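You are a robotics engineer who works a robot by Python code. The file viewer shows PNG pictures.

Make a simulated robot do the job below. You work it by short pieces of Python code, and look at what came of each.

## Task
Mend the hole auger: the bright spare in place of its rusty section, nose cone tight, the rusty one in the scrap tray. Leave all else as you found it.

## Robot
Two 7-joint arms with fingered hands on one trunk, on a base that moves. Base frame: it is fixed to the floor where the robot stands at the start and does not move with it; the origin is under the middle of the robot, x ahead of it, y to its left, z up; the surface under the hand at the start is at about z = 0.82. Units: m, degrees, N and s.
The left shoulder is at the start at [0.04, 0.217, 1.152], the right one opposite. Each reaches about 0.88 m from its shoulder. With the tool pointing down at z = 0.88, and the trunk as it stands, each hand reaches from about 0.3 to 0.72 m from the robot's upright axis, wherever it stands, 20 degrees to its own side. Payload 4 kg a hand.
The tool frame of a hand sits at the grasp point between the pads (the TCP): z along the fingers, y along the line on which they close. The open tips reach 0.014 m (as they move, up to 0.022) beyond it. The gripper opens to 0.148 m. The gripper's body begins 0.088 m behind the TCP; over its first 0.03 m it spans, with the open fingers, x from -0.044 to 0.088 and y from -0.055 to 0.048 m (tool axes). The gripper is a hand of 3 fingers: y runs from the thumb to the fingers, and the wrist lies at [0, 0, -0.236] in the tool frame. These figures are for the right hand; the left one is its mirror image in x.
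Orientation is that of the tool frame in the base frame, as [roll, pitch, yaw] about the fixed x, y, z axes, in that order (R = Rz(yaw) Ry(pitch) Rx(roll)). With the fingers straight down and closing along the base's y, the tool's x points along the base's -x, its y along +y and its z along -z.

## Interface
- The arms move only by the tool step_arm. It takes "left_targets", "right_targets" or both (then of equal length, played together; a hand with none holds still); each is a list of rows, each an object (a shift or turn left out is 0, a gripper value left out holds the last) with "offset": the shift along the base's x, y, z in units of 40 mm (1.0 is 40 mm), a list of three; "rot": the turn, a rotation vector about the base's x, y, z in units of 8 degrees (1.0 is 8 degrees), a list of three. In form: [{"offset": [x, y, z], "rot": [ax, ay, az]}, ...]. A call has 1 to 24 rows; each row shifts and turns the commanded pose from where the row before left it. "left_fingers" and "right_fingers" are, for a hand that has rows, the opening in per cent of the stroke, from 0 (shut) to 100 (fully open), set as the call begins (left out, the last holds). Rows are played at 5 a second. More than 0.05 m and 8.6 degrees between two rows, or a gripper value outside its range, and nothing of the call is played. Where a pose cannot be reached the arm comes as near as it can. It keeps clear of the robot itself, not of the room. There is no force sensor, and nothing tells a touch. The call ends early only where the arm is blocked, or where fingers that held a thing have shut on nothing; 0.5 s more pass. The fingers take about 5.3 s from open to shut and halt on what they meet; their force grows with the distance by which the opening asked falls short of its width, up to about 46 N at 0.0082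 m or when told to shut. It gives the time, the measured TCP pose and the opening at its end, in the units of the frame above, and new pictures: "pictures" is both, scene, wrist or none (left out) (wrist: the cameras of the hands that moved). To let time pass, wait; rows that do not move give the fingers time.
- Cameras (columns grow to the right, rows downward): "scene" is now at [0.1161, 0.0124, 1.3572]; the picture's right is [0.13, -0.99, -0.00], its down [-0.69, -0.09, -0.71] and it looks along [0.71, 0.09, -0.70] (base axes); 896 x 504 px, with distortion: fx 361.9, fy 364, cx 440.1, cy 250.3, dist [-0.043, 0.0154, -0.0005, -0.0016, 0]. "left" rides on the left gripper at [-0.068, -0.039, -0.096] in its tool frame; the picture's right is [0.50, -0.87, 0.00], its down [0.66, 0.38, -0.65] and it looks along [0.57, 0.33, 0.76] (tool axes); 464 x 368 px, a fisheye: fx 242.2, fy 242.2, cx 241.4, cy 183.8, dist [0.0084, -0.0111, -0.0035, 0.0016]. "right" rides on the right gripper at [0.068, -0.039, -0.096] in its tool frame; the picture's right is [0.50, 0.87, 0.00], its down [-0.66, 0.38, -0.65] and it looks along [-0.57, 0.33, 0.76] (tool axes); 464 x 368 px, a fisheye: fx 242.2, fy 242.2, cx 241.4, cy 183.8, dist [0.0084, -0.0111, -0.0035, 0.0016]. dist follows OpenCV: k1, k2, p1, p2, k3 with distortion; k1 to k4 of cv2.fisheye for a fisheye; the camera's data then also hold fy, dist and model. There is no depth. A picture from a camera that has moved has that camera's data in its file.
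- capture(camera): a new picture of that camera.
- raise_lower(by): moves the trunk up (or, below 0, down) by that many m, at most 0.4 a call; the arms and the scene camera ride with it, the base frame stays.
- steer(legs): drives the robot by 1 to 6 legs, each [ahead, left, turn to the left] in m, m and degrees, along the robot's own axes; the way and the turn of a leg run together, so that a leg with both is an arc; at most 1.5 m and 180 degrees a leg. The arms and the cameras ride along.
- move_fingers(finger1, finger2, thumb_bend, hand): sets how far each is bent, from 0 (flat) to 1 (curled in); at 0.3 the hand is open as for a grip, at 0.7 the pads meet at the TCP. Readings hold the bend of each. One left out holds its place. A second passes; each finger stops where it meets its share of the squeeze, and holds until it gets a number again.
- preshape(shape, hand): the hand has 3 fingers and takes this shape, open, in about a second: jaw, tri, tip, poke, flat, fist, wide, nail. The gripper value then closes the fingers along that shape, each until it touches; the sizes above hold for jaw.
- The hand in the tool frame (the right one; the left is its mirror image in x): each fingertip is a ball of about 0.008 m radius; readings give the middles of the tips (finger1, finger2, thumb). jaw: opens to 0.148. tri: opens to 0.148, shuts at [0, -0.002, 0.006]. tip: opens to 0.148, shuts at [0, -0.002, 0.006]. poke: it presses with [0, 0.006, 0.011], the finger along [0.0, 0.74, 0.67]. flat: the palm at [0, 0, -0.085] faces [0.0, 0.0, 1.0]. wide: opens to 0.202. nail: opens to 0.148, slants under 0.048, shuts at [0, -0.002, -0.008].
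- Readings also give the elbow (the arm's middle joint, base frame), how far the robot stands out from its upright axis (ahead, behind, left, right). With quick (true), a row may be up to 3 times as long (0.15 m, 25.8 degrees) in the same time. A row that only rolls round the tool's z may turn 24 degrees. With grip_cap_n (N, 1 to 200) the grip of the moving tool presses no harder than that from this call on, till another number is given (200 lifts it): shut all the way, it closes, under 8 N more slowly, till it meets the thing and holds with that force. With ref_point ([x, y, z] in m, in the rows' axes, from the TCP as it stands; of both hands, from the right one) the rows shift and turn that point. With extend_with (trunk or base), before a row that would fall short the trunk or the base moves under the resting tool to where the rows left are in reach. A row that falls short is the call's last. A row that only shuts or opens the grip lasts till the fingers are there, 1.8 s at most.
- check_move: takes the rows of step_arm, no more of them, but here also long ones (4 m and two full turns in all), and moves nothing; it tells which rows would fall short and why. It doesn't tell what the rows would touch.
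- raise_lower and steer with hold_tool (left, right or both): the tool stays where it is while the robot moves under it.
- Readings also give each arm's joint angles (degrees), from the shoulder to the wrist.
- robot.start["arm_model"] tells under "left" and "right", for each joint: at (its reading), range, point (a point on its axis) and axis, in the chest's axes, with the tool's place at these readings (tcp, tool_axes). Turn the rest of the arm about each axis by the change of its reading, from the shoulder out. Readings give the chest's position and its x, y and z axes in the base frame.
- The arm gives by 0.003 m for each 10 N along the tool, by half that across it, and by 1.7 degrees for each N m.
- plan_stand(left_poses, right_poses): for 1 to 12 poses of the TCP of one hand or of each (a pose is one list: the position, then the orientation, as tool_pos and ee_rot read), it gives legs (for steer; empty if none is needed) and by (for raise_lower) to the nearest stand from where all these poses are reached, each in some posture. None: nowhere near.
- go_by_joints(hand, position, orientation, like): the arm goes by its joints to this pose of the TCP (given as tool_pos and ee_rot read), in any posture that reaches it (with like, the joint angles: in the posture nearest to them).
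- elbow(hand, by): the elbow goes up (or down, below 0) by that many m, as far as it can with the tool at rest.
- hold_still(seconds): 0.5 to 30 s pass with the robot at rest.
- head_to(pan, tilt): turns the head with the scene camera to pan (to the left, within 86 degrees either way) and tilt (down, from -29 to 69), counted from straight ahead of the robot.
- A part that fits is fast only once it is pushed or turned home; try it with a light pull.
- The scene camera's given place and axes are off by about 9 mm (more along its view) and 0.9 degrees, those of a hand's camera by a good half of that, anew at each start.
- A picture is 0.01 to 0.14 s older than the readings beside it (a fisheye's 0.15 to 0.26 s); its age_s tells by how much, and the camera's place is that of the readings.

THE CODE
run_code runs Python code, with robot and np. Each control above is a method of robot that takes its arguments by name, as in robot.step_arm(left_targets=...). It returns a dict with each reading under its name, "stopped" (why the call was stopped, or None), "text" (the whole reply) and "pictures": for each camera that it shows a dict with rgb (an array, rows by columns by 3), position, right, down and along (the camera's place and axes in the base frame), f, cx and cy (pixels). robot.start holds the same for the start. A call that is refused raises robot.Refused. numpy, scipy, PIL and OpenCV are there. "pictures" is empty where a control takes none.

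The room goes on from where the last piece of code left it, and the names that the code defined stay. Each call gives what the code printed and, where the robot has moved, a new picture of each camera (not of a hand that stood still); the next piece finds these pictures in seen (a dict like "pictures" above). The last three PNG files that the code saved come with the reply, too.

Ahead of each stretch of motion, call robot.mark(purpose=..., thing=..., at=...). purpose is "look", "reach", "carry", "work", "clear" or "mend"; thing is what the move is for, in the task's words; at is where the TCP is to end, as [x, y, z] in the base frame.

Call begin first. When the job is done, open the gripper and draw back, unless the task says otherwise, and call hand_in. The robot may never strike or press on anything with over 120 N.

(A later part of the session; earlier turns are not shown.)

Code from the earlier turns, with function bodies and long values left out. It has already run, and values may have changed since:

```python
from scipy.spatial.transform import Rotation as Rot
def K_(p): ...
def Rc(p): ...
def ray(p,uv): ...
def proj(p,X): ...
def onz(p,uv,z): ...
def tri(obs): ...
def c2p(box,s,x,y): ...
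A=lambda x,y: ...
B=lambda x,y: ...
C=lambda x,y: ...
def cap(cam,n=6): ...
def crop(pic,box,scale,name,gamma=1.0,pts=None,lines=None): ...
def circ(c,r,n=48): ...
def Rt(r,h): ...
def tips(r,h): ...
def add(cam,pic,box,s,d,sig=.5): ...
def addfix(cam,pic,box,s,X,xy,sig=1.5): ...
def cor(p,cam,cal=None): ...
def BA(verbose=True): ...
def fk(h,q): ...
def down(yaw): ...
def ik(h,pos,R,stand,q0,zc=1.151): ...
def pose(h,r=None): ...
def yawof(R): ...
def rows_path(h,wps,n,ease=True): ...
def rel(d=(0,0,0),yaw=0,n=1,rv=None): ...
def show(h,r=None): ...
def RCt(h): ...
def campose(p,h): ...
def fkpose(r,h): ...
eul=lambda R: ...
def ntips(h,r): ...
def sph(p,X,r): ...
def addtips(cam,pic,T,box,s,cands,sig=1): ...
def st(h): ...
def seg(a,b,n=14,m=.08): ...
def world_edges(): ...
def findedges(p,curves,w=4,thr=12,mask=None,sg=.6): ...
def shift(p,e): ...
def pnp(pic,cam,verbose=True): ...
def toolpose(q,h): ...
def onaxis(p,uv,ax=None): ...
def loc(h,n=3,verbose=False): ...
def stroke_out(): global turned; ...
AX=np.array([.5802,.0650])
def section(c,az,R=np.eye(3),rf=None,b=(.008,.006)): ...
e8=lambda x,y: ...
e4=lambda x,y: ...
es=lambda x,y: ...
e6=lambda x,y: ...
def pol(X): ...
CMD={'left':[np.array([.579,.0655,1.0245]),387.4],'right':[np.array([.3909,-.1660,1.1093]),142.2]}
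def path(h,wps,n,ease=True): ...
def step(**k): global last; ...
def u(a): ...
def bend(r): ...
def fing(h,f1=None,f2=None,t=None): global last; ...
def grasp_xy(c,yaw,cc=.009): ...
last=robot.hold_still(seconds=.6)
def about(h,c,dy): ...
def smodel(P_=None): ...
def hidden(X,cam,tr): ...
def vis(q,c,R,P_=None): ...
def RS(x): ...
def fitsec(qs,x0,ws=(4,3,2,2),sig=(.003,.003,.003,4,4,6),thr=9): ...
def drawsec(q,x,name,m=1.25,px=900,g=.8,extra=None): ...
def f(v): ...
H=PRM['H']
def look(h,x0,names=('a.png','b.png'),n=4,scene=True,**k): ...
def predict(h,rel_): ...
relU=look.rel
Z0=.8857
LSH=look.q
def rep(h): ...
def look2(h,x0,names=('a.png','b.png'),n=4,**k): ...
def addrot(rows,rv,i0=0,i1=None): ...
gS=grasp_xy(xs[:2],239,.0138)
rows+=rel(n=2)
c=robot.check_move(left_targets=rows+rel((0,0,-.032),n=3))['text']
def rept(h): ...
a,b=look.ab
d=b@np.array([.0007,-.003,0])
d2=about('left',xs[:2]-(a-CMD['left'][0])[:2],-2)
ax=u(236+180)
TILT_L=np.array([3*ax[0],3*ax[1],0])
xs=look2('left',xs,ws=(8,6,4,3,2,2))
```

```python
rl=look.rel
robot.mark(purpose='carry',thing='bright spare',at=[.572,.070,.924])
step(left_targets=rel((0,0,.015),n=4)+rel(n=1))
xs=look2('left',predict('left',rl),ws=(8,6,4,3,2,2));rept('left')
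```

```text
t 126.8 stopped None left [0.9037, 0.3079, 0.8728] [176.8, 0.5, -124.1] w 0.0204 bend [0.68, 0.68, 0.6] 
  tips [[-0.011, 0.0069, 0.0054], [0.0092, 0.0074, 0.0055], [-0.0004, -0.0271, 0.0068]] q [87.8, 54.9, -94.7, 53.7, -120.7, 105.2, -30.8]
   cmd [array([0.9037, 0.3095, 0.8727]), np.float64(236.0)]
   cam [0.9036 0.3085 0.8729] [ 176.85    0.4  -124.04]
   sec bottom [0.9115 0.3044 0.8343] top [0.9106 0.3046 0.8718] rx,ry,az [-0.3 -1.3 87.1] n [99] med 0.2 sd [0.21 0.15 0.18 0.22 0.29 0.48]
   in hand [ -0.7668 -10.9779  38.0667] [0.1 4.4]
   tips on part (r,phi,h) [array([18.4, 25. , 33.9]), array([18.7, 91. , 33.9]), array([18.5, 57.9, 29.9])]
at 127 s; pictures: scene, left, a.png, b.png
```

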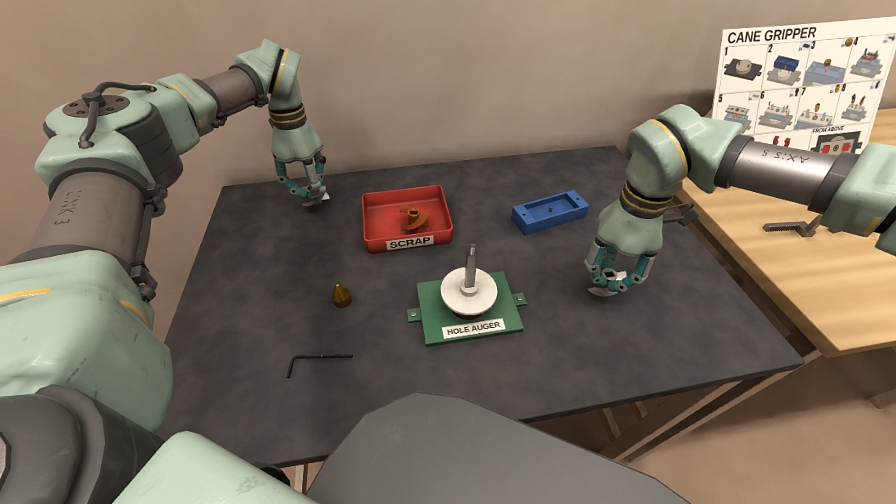

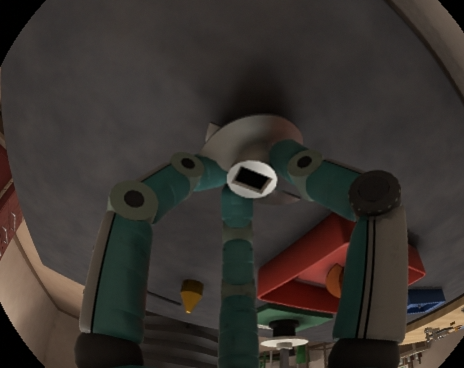

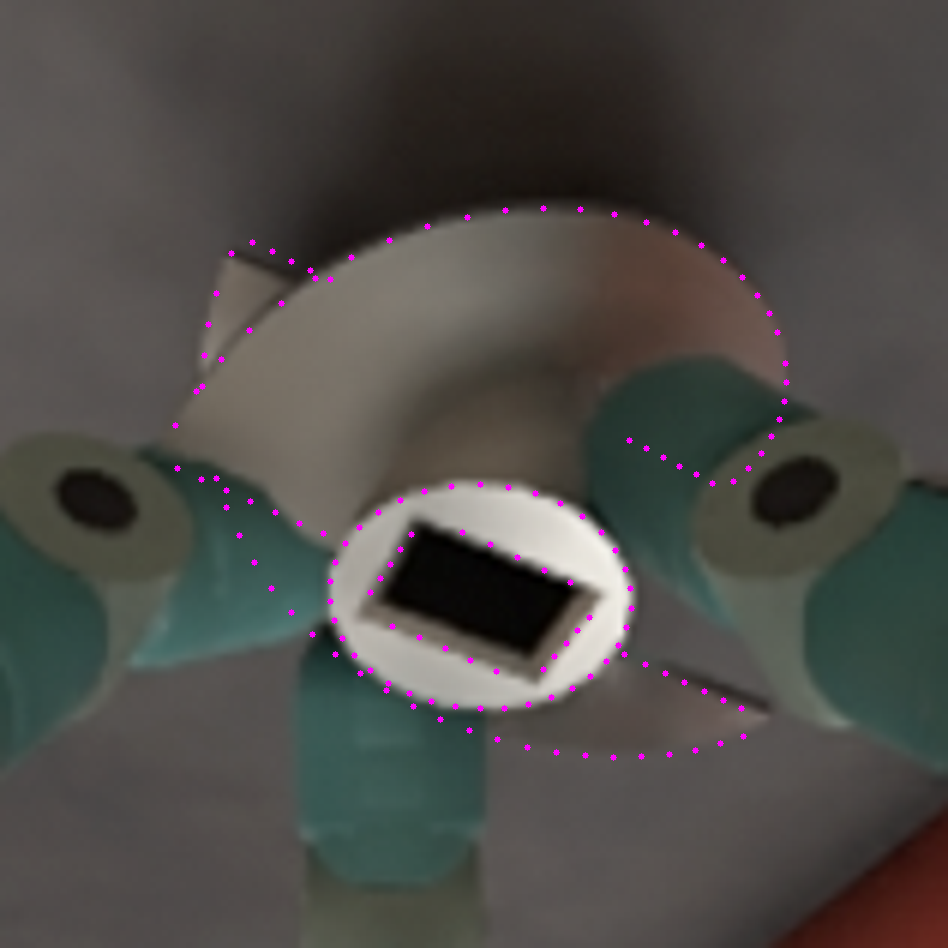

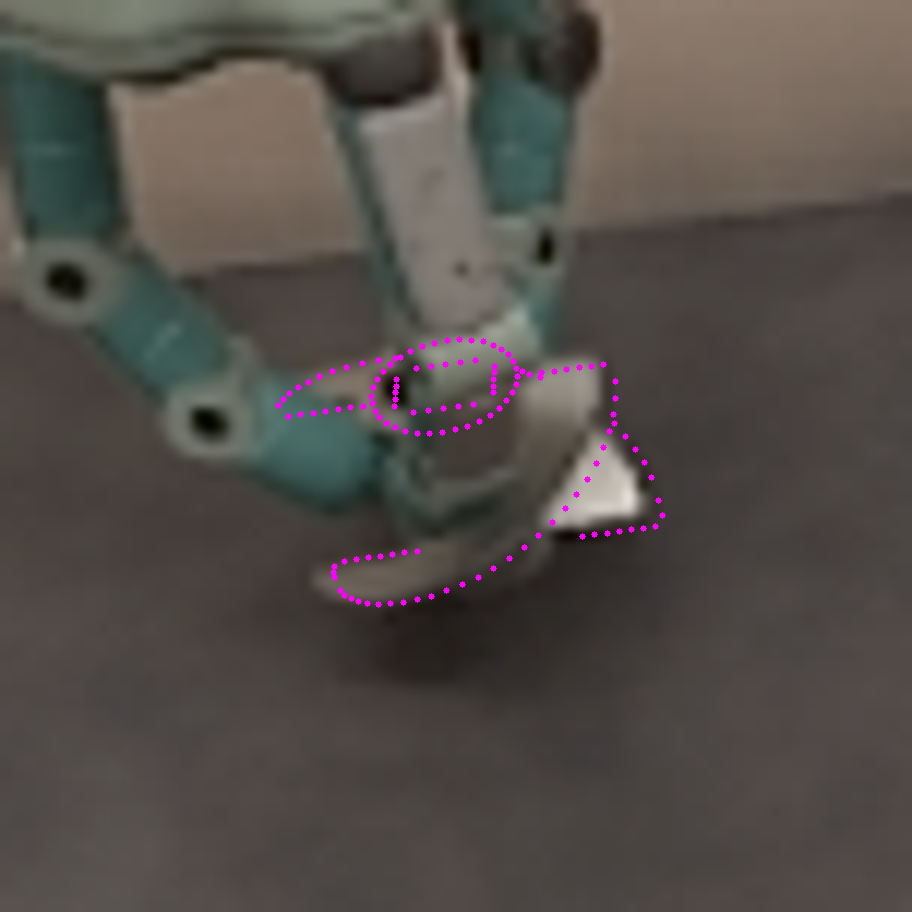

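```python
def delta(x,tgt,az=85.1):
    a,b=look.ab;dR=Rot.from_euler('z',az,degrees=True)*Rot.from_matrix(RS(x)).inv()
    return np.array(tgt)+dR.apply(a-x[:3])-a,dR.as_rotvec(degrees=True)
rl=look.rel;xs[5]=88
d,rv=delta(xs,(*AX,.984));print(d,rv);e=CMD['left'][0]+d;y=CMD['left'][1]
rows=addrot(path('left',[(.25,(.855,.28,.945),y),(.7,(.66,.135,1.028),y),(1,e,y)],18),rv)+rel(n=2)
step(left_targets=rows)
xs=look('left',predict('left',rl),ws=(8,6,4,3,2,2),n=6);rept('left')
fitsec([look.q],xs);fitsec([look.qs],xs)
def shaft(zt=.9585,az=85.1,hx=.007,hy=.0045):
    Rz=Rot.from_euler('z',az,degrees=True).as_matrix();cs=np.array([[hx,hy,0],[-hx,hy,0],[-hx,-hy,0],[hx,-hy,0],[hx,hy,0]])@Rz.T+[*AX,0]
    return [cs+[0,0,zt],cs+[0,0,Z0],circ((*AX,.9763),.004)]+[np.array([c+[0,0,z] for z in np.linspace(Z0,zt,8)]) for c in cs[:4]]
c=proj(LSH,[*AX,.95]).astype(int);crop(LSH,(c[0]-30,c[1]-40,c[0]+30,c[1]+35),13,'c.png',.7,lines=[proj(LSH,l) for l in shaft()])
```

```text
[-0.3302 -0.2392  0.1499] [ 0.3621  1.3361 -2.8999]
t 131.4 stopped None left [0.5731, 0.0688, 1.0235] [175.6, -0.1, -126.9] w 0.0202 bend [0.67, 0.68, 0.6] 
  tips [[-0.011, 0.0069, 0.0054], [0.0092, 0.0074, 0.0055], [-0.0004, -0.0271, 0.0068]] q [97.1, 35.4, -78.7, 111.2, -121.0, 129.0, 32.9]
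   cmd [array([0.5735, 0.0703, 1.0226]), np.float64(233.10014105777444)]
   loc left [0.5731 0.0706 1.0236] [ 175.37   -0.62 -126.89]
   sec bottom [0.5807 0.0663 0.9852] top [0.5804 0.0664 1.0227] rx,ry,az [-0.2 -0.5 84.1] n [102, 100] med 0.52 sd [0.18 0.11 0.11 0.18 0.26 0.37]
   in hand [ -1.5983 -11.7727  37.4918] [0.7 5.1]
   tips on part (r,phi,h) [array([18.5, 27.1, 33.5]), array([19.3, 91.6, 33.7]), array([18. , 56.4, 29.2])]
   sec bottom [0.5807 0.0664 0.9849] top [0.5802 0.0664 1.0224] rx,ry,az [-0.1 -0.8 83.7] n [100] med 0.35 sd [0.34 0.14 0.31 0.19 0.25 0.43]
   sec bottom [0.5854 0.0639 0.9806] top [0.5859 0.0635 1.0181] rx,ry,az [ 0.7  0.8 89. ] n [98] med 0.25 sd [1.83 0.68 1.69 0.89 0.6  1.38]
at 131 s; pictures: scene, left, a.png, b.png, c.png
```

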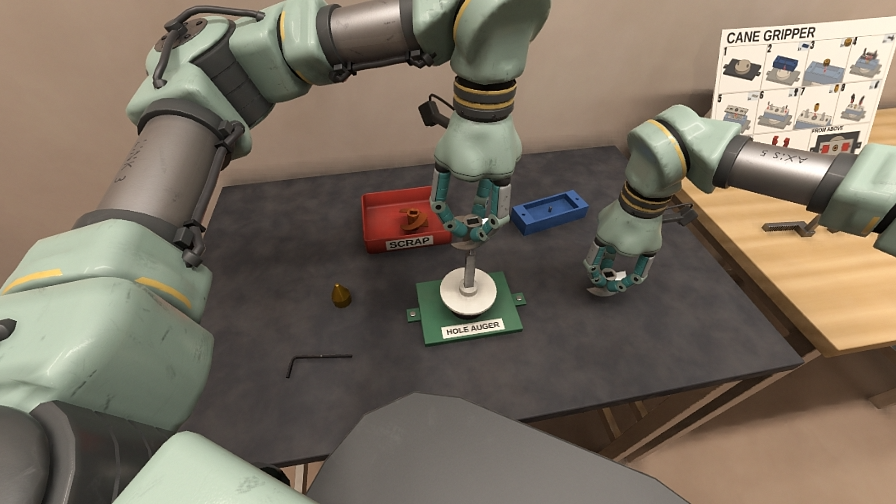

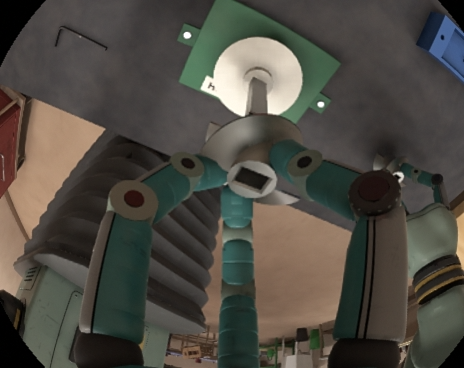

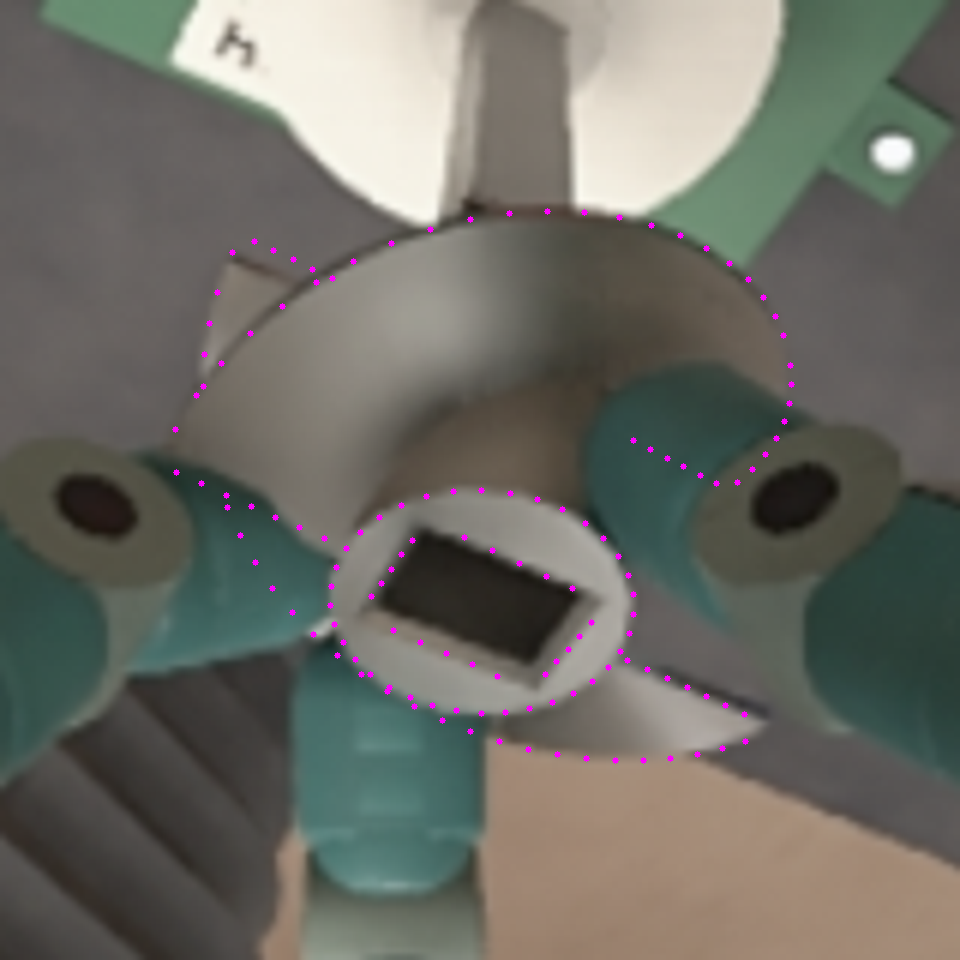

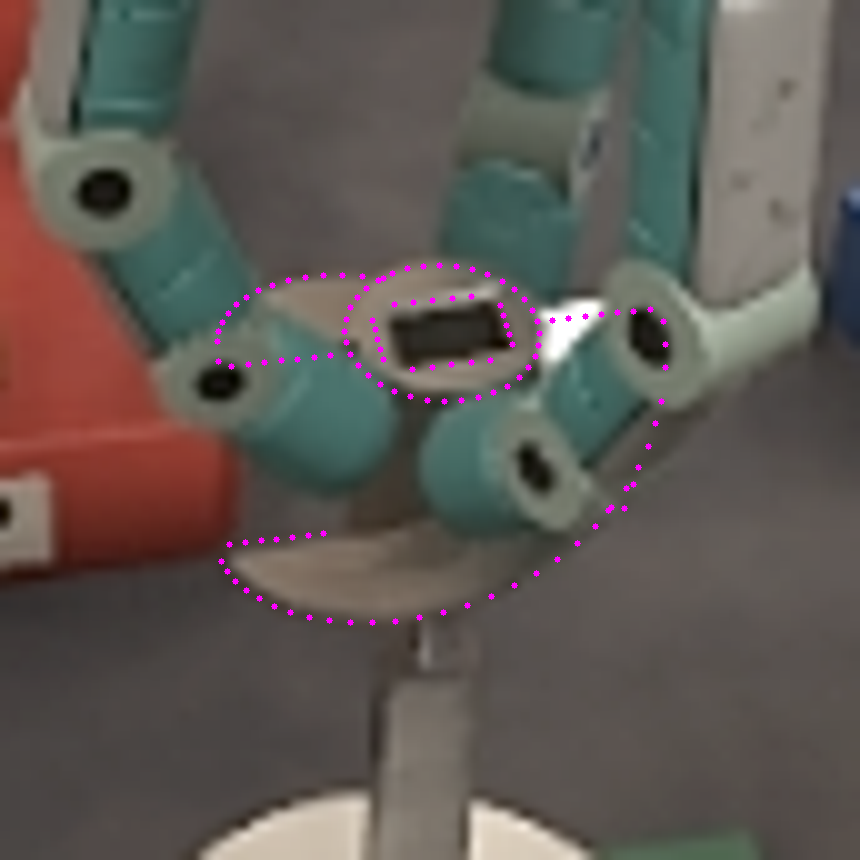

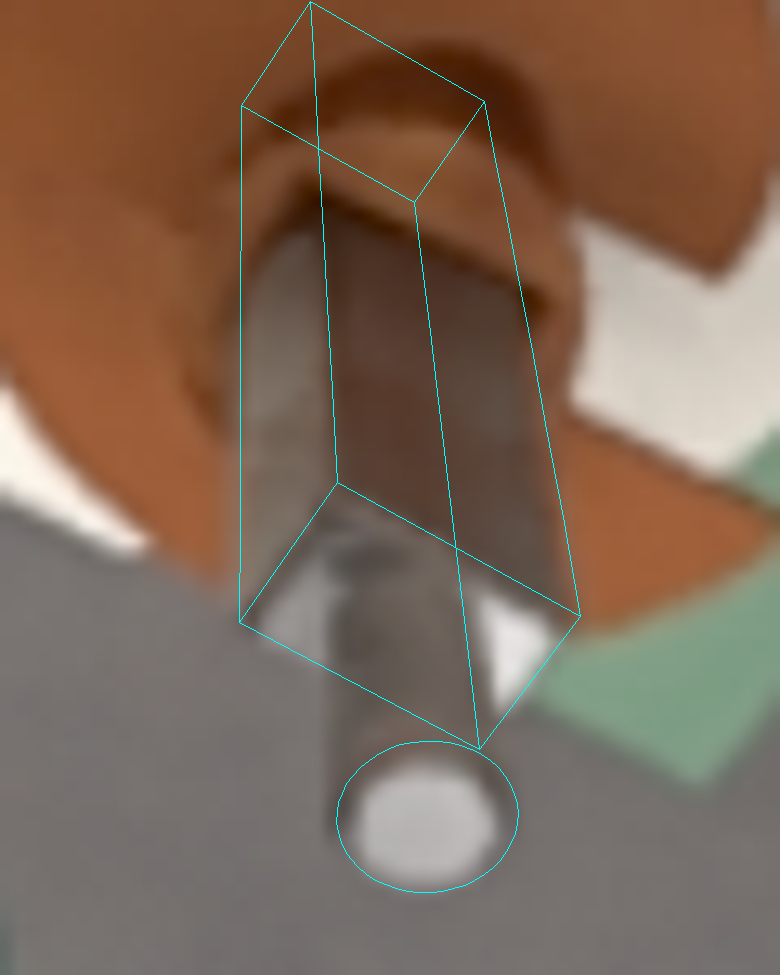

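```python
_vis=vis
def vis(q,c,R,P_=None):
    V=_vis(q,c,R,P_);K=smodel()[1]
    return [v&(k!='bore') for v,k in zip(V,K)]
for az0 in(84,87,90):
    x0=xs.copy();x0[5]=az0;x_=fitsec([look.q,look.qs],x0,ws=(4,3,2,2));xl=fitsec([look.q],x0,ws=(4,3,2,2))
def ibore(x,hx=.0075,hy=.005,dz=.001): return np.array([[hx,hy,H-dz],[-hx,hy,H-dz],[-hx,-hy,H-dz],[hx,-hy,H-dz],[hx,hy,H-dz]])@RS(x).T+x[:3]
drawsec(look.q,x_,'a.png',extra=[ibore(x_)]+shaft()[3:]);drawsec(look.qs,x_,'b.png',m=1.8,extra=[ibore(x_)]+shaft()[2:])
crop(look.q,(165,0,355,140),6,'c.png',.8,lines=[proj(look.q,l) for l in world_edges()+shaft()])
```

```text
sec bottom [0.5808 0.0664 0.9852] top [0.5805 0.0664 1.0228] rx,ry,az [-0.1 -0.5 83.9] n [82, 80] med 0.52 sd [0.18 0.12 0.12 0.2  0.26 0.37]
   sec bottom [0.5813 0.0665 0.985 ] top [0.5804 0.0663 1.0225] rx,ry,az [ 0.2 -1.4 81.8] n [77] med 0.35 sd [0.31 0.17 0.25 0.26 0.32 0.6 ]
   sec bottom [0.5808 0.0664 0.9857] top [0.5807 0.0667 1.0232] rx,ry,az [-0.5 -0.1 87.5] n [78, 78] med 0.46 sd [0.13 0.13 0.1  0.23 0.22 0.38]
   sec bottom [0.5811 0.0664 0.985 ] top [0.5803 0.0664 1.0225] rx,ry,az [ 0.1 -1.2 82.9] n [79] med 0.38 sd [0.38 0.17 0.3  0.25 0.34 0.61]
   sec bottom [0.5808 0.0664 0.9857] top [0.5807 0.0667 1.0232] rx,ry,az [-0.5 -0.1 87.6] n [79, 76] med 0.45 sd [0.13 0.13 0.1  0.23 0.22 0.37]
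   sec bottom [0.58   0.0663 0.9855] top [0.5803 0.0667 1.023 ] rx,ry,az [-0.6  0.5 89.7] n [77] med 0.33 sd [0.26 0.13 0.25 0.21 0.25 0.43]
at 131 s; pictures: a.png, b.png, c.png
```

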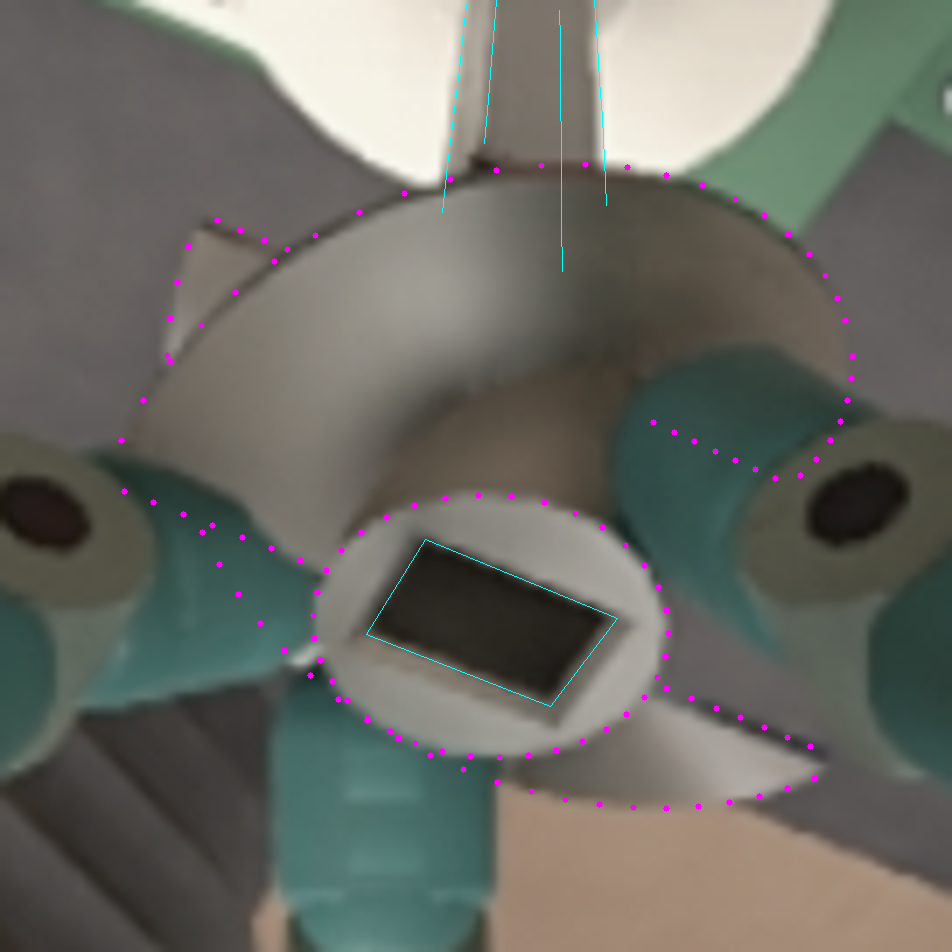

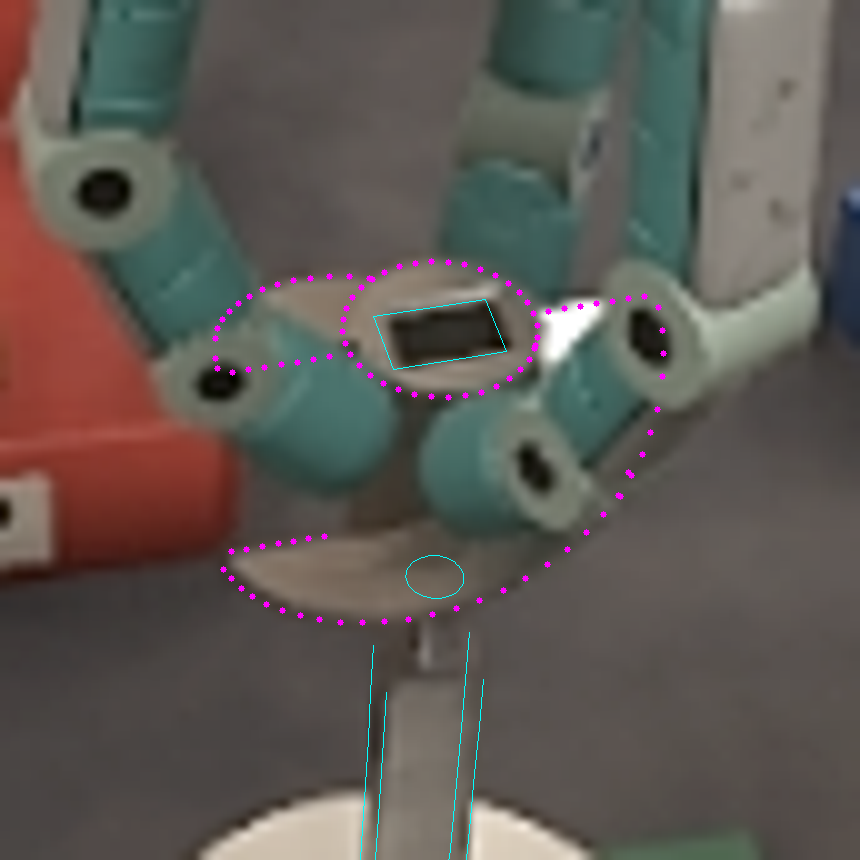

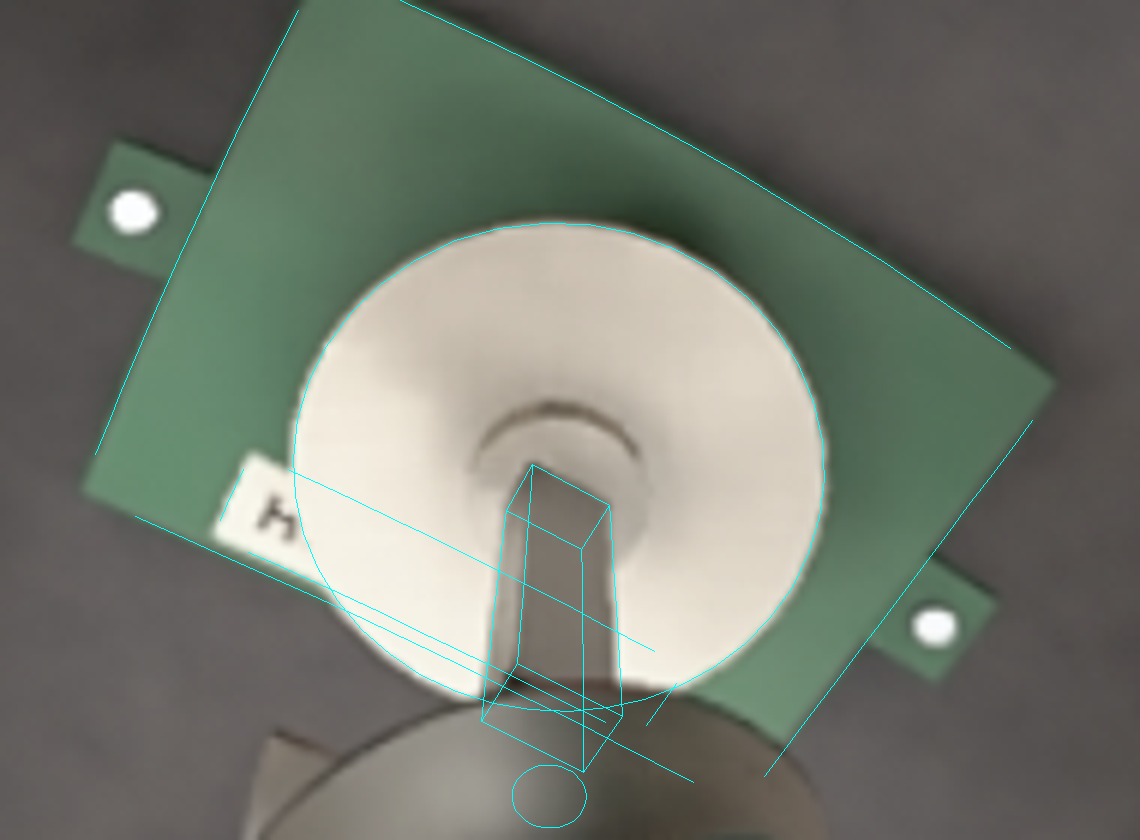

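```python
xs=x_.copy();xs[5]=88;a,b=look.ab;rl=(b.T@(xs[:3]-a),b.T@RS(xs))
d=about('left',AX,-2.8)
step(left_targets=rel((d[0]-.0007,d[1]-.0011,-.005),yaw=-2.8,n=2)+rel((0,0,-.016),n=4)+rel(n=1))
xs=look('left',[*AX,last['left_tool_pos'][2]-.0372,0,0,86],ws=(5,4,3,2,2),n=6);rept('left');print('lag',(look.ab[0]-CMD['left'][0])*1000)
drawsec(look.q,xs,'a.png',m=1.5,extra=[ibore(xs)]+shaft()[3:]);drawsec(look.qs,xs,'b.png',m=1.8,extra=[ibore(xs)]+shaft()[2:])
```

```text
t 133.1 stopped None left [0.5729, 0.0685, 1.0019] [175.4, -0.2, -129.6] w 0.0202 bend [0.67, 0.68, 0.6] 
  tips [[-0.011, 0.0069, 0.0054], [0.0092, 0.0074, 0.0055], [-0.0004, -0.0271, 0.0068]] q [94.9, 35.6, -79.8, 112.1, -122.0, 126.7, 31.7]
   cmd [array([0.573 , 0.0695, 1.0016]), np.float64(230.30014105777443)]
   loc left [0.5734 0.0694 1.0038] [ 175.44   -0.45 -129.64]
   sec bottom [0.5796 0.0647 0.9651] top [0.5801 0.0648 1.0026] rx,ry,az [-0.2  0.7 86.2] n [75, 75] med 0.3 sd [0.15 0.13 0.1  0.22 0.23 0.42]
   in hand [ -0.6873 -10.7928  37.9703] [-0.2  4.1]
   tips on part (r,phi,h) [array([18.4, 20.5, 33.8]), array([18.7, 86.5, 33.7]), array([18.5, 53. , 29.9])]
lag [ 0.3787 -0.1093  2.1543]
at 133 s; pictures: scene, left, a.png, b.png
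```

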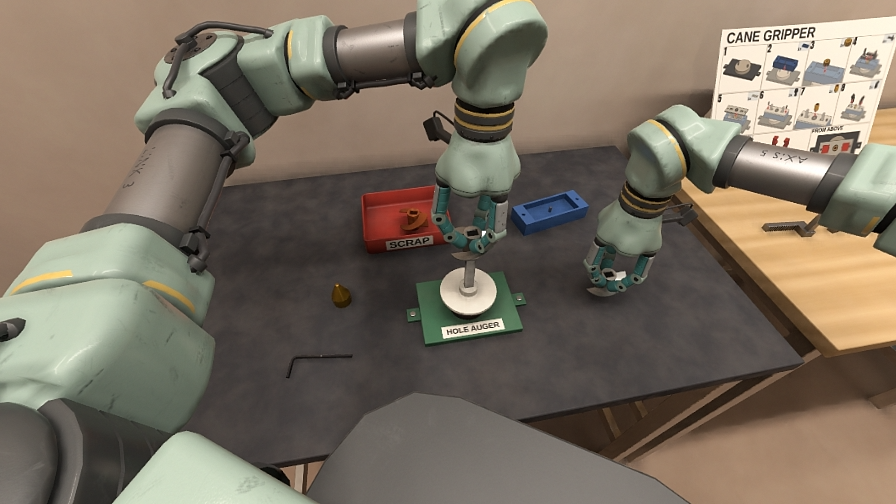

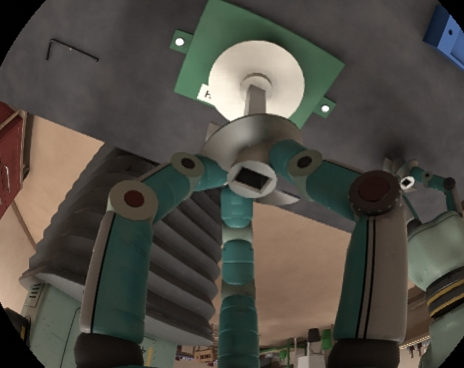

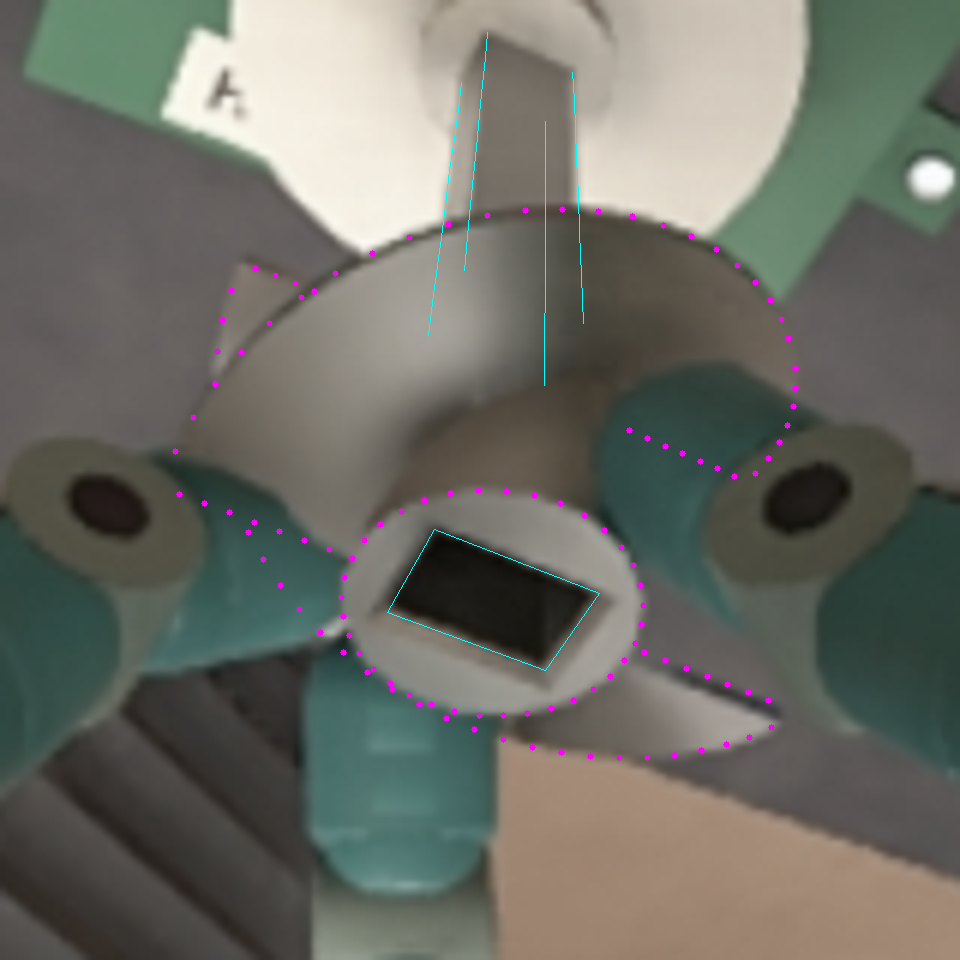

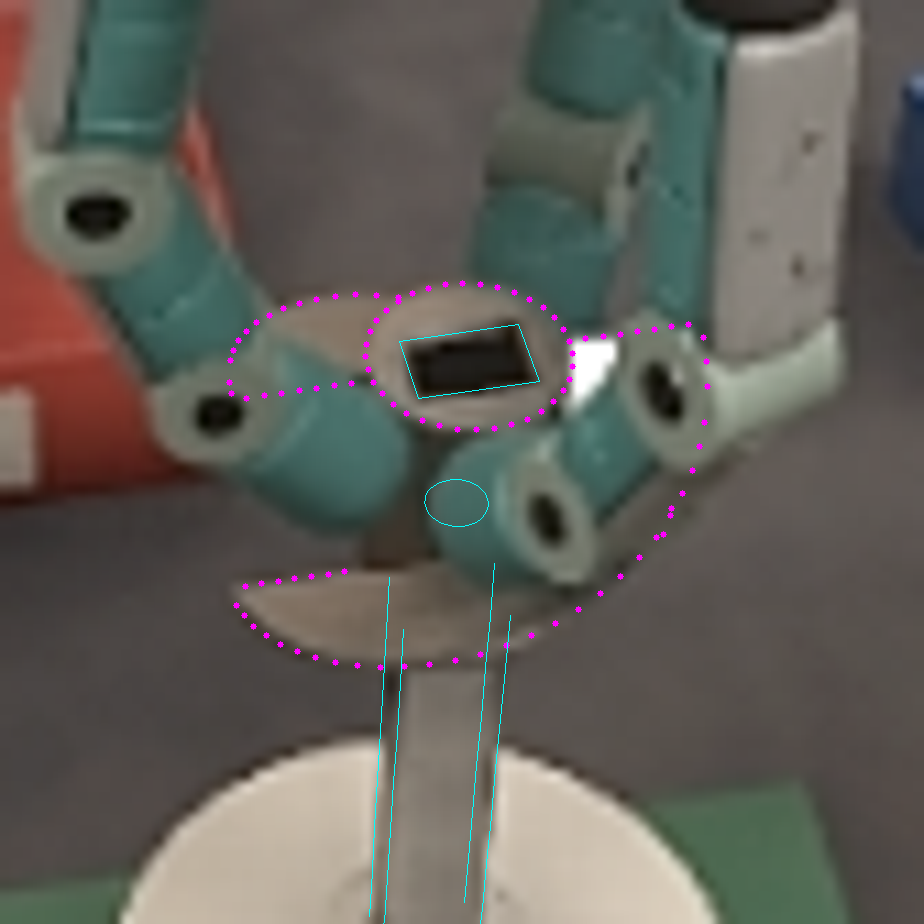

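```python
step(left_targets=rel((.0002,0,-.016),yaw=-.4,n=5)+rel(n=1))
xs=look('left',[*AX,last['left_tool_pos'][2]-.0372,0,0,86],ws=(5,4,3,2,2));rept('left');print('lag',(look.ab[0]-CMD['left'][0])*1000)
if xs[2]<.952:
    step(left_targets=rel((0,0,-.052),n=8)+rel(n=1))
    xs=look('left',[*AX,last['left_tool_pos'][2]-.0372,0,0,86],ws=(5,4,3,2,2));rept('left');print('lag',(look.ab[0]-CMD['left'][0])*1000)
```

```text
t 134.7 stopped None left [0.572, 0.0683, 0.9847] [175.4, -0.3, -130.1] w 0.0202 bend [0.67, 0.68, 0.6] 
  tips [[-0.011, 0.0069, 0.0054], [0.0092, 0.0074, 0.0055], [-0.0004, -0.0271, 0.0068]] q [93.0, 35.9, -80.3, 112.9, -122.9, 125.1, 32.2]
   cmd [array([0.5732, 0.0695, 0.9856]), np.float64(229.90014105777442)]
   loc left [0.5736 0.0699 0.987 ] [ 175.42   -0.45 -130.13]
   sec bottom [0.5803 0.0642 0.9481] top [0.5802 0.0654 0.9856] rx,ry,az [-1.9 -0.2 85.8] n [78, 72] med 0.32 sd [0.15 0.19 0.1  0.31 0.25 0.4 ]
   in hand [ -0.3052 -11.8872  38.0619] [-0.8  5.9]
   tips on part (r,phi,h) [array([18.4, 20.4, 34.6]), array([18.7, 86.4, 34.2]), array([18.4, 53. , 29.5])]
lag [0.3273 0.4115 1.3552]
t 136.6 stopped None left [0.5735, 0.0689, 0.9325] [175.4, -0.3, -130.1] w 0.0202 bend [0.68, 0.68, 0.6] 
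  tips [[-0.011, 0.0069, 0.0054], [0.0092, 0.0074, 0.0055], [-0.0004, -0.0271, 0.0068]] q [87.1, 36.3, -82.2, 114.2, -126.5, 120.3, 34.7]
   cmd [array([0.5732, 0.0695, 0.9336]), np.float64(229.90014105777442)]
   loc left [0.5734 0.07   0.9372] [ 175.42   -0.44 -130.07]
   sec bottom [0.5794 0.0646 0.8978] top [0.5794 0.0655 0.9353] rx,ry,az [-1.3 -0.  85. ] n [73, 72] med 0.35 sd [0.14 0.16 0.11 0.27 0.24 0.36]
   in hand [ -0.0678 -11.2167  38.5888] [-0.5  5.4]
   tips on part (r,phi,h) [array([18.3, 19.5, 34.9]), array([18.2, 86.8, 34.6]), array([18.8, 55.1, 30.2])]
lag [0.154  0.5299 3.5913]
at 137 s; pictures: scene, left, a.png, b.png
```

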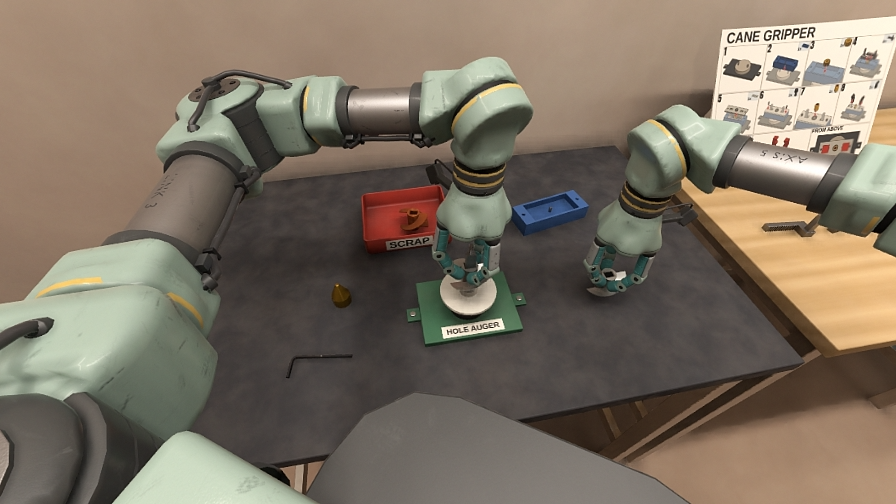

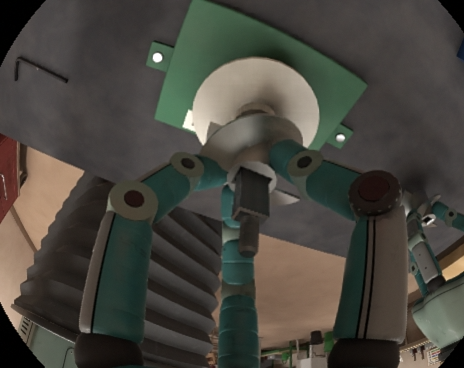

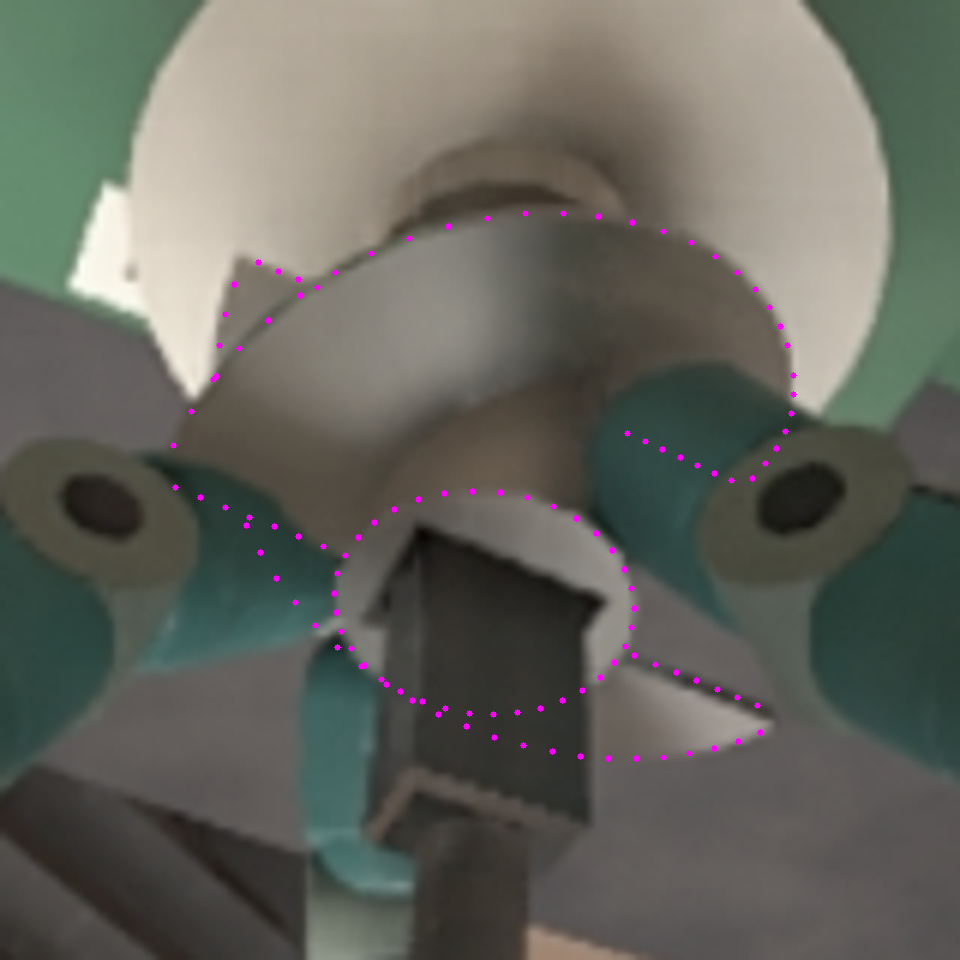

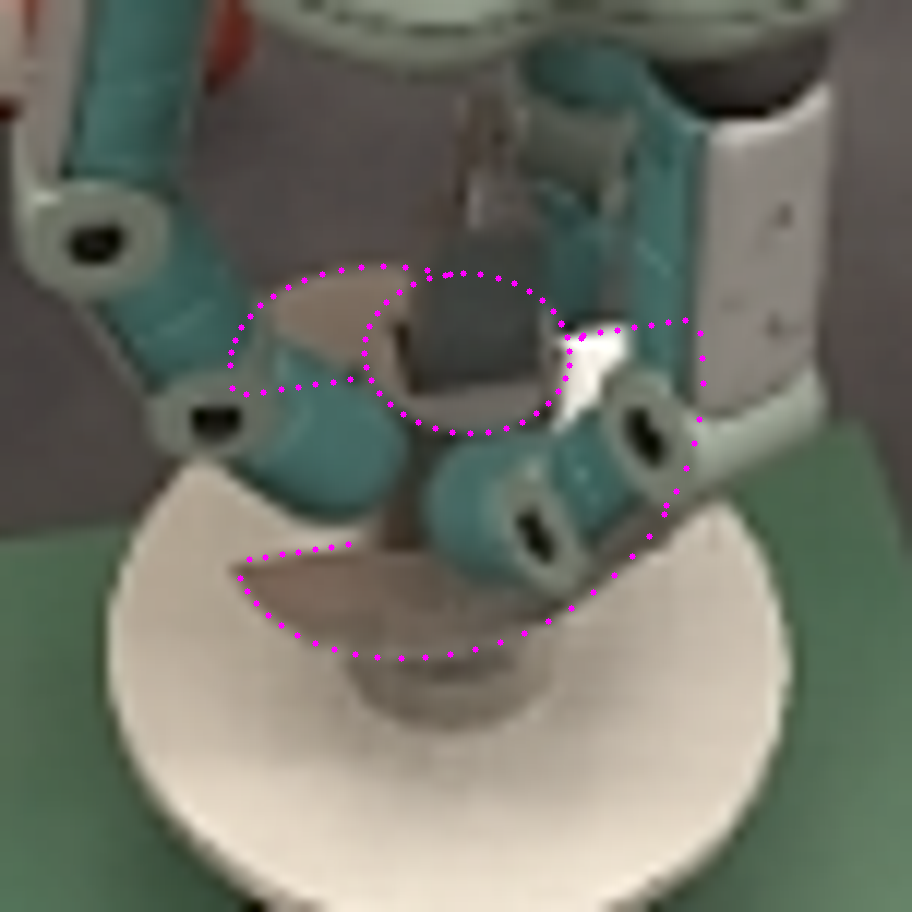

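```python
step(left_targets=rel((0,0,-.012),n=4)+rel(n=1))
xs=look('left',[*AX,Z0,0,0,86],ws=(5,4,3,2,2));rept('left');print('lag',(look.ab[0]-CMD['left'][0])*1000)
q=cor(cap('right',4),'right');x=fitsec([q],predict('right',relU),ws=(6,4,3,2));a,b=toolpose(q,'right');print(b.T@(x[:3]-a)*1000,np.degrees((b.T@RS(x))[:2,2]));drawsec(q,x,'c.png',extra=[ibore(x)]);show('right')
```

```text
t 137.7 stopped None left [0.5734, 0.0684, 0.9231] [175.5, -0.3, -130.1] w 0.0202 bend [0.68, 0.68, 0.6] 
  tips [[-0.011, 0.0069, 0.0054], [0.0092, 0.0074, 0.0055], [-0.0004, -0.0271, 0.0068]] q [85.8, 36.4, -82.6, 114.2, -127.4, 119.3, 35.1]
   cmd [array([0.5732, 0.0695, 0.9216]), np.float64(229.90014105777442)]
   loc left [0.5724 0.0701 0.926 ] [ 175.48   -0.4  -130.19]
   sec bottom [0.5786 0.0651 0.8876] top [0.579  0.0656 0.9251] rx,ry,az [-0.7  0.7 82.5] n [66, 75] med 0.46 sd [0.16 0.15 0.18 0.27 0.32 0.39]
   in hand [ -0.4265 -10.9467  37.6845] [-0.6  4.4]
   tips on part (r,phi,h) [array([18.4, 23.6, 33.7]), array([18.7, 89.6, 33.4]), array([18.5, 56.2, 29.5])]
lag [-0.8399  0.6318  4.3711]
   sec bottom [ 0.5521 -0.1698  0.8372] top [ 0.5496 -0.1691  0.8746] rx,ry,az [-1.  -3.9 87. ] n [70] med 0.11 sd [0.12 0.2  0.22 0.22 0.21 0.27]
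[ 1.308  -7.0095 38.4329] [2.1938 4.6342]
t 137.7 stopped None right [0.5486, -0.1661, 0.8746] [179.2, -0.9, -123.6] w 0.02 bend [0.64, 0.69, 0.62] 
  tips [[0.0119, 0.0121, 0.0084], [-0.0062, 0.0096, 0.0053], [0.0005, -0.0207, 0.0048]] q [93.9, 14.8, -104.1, 79.6, -112.1, 94.3, 31.3]
at 138 s; pictures: scene, left, a.png, b.png, c.png
```

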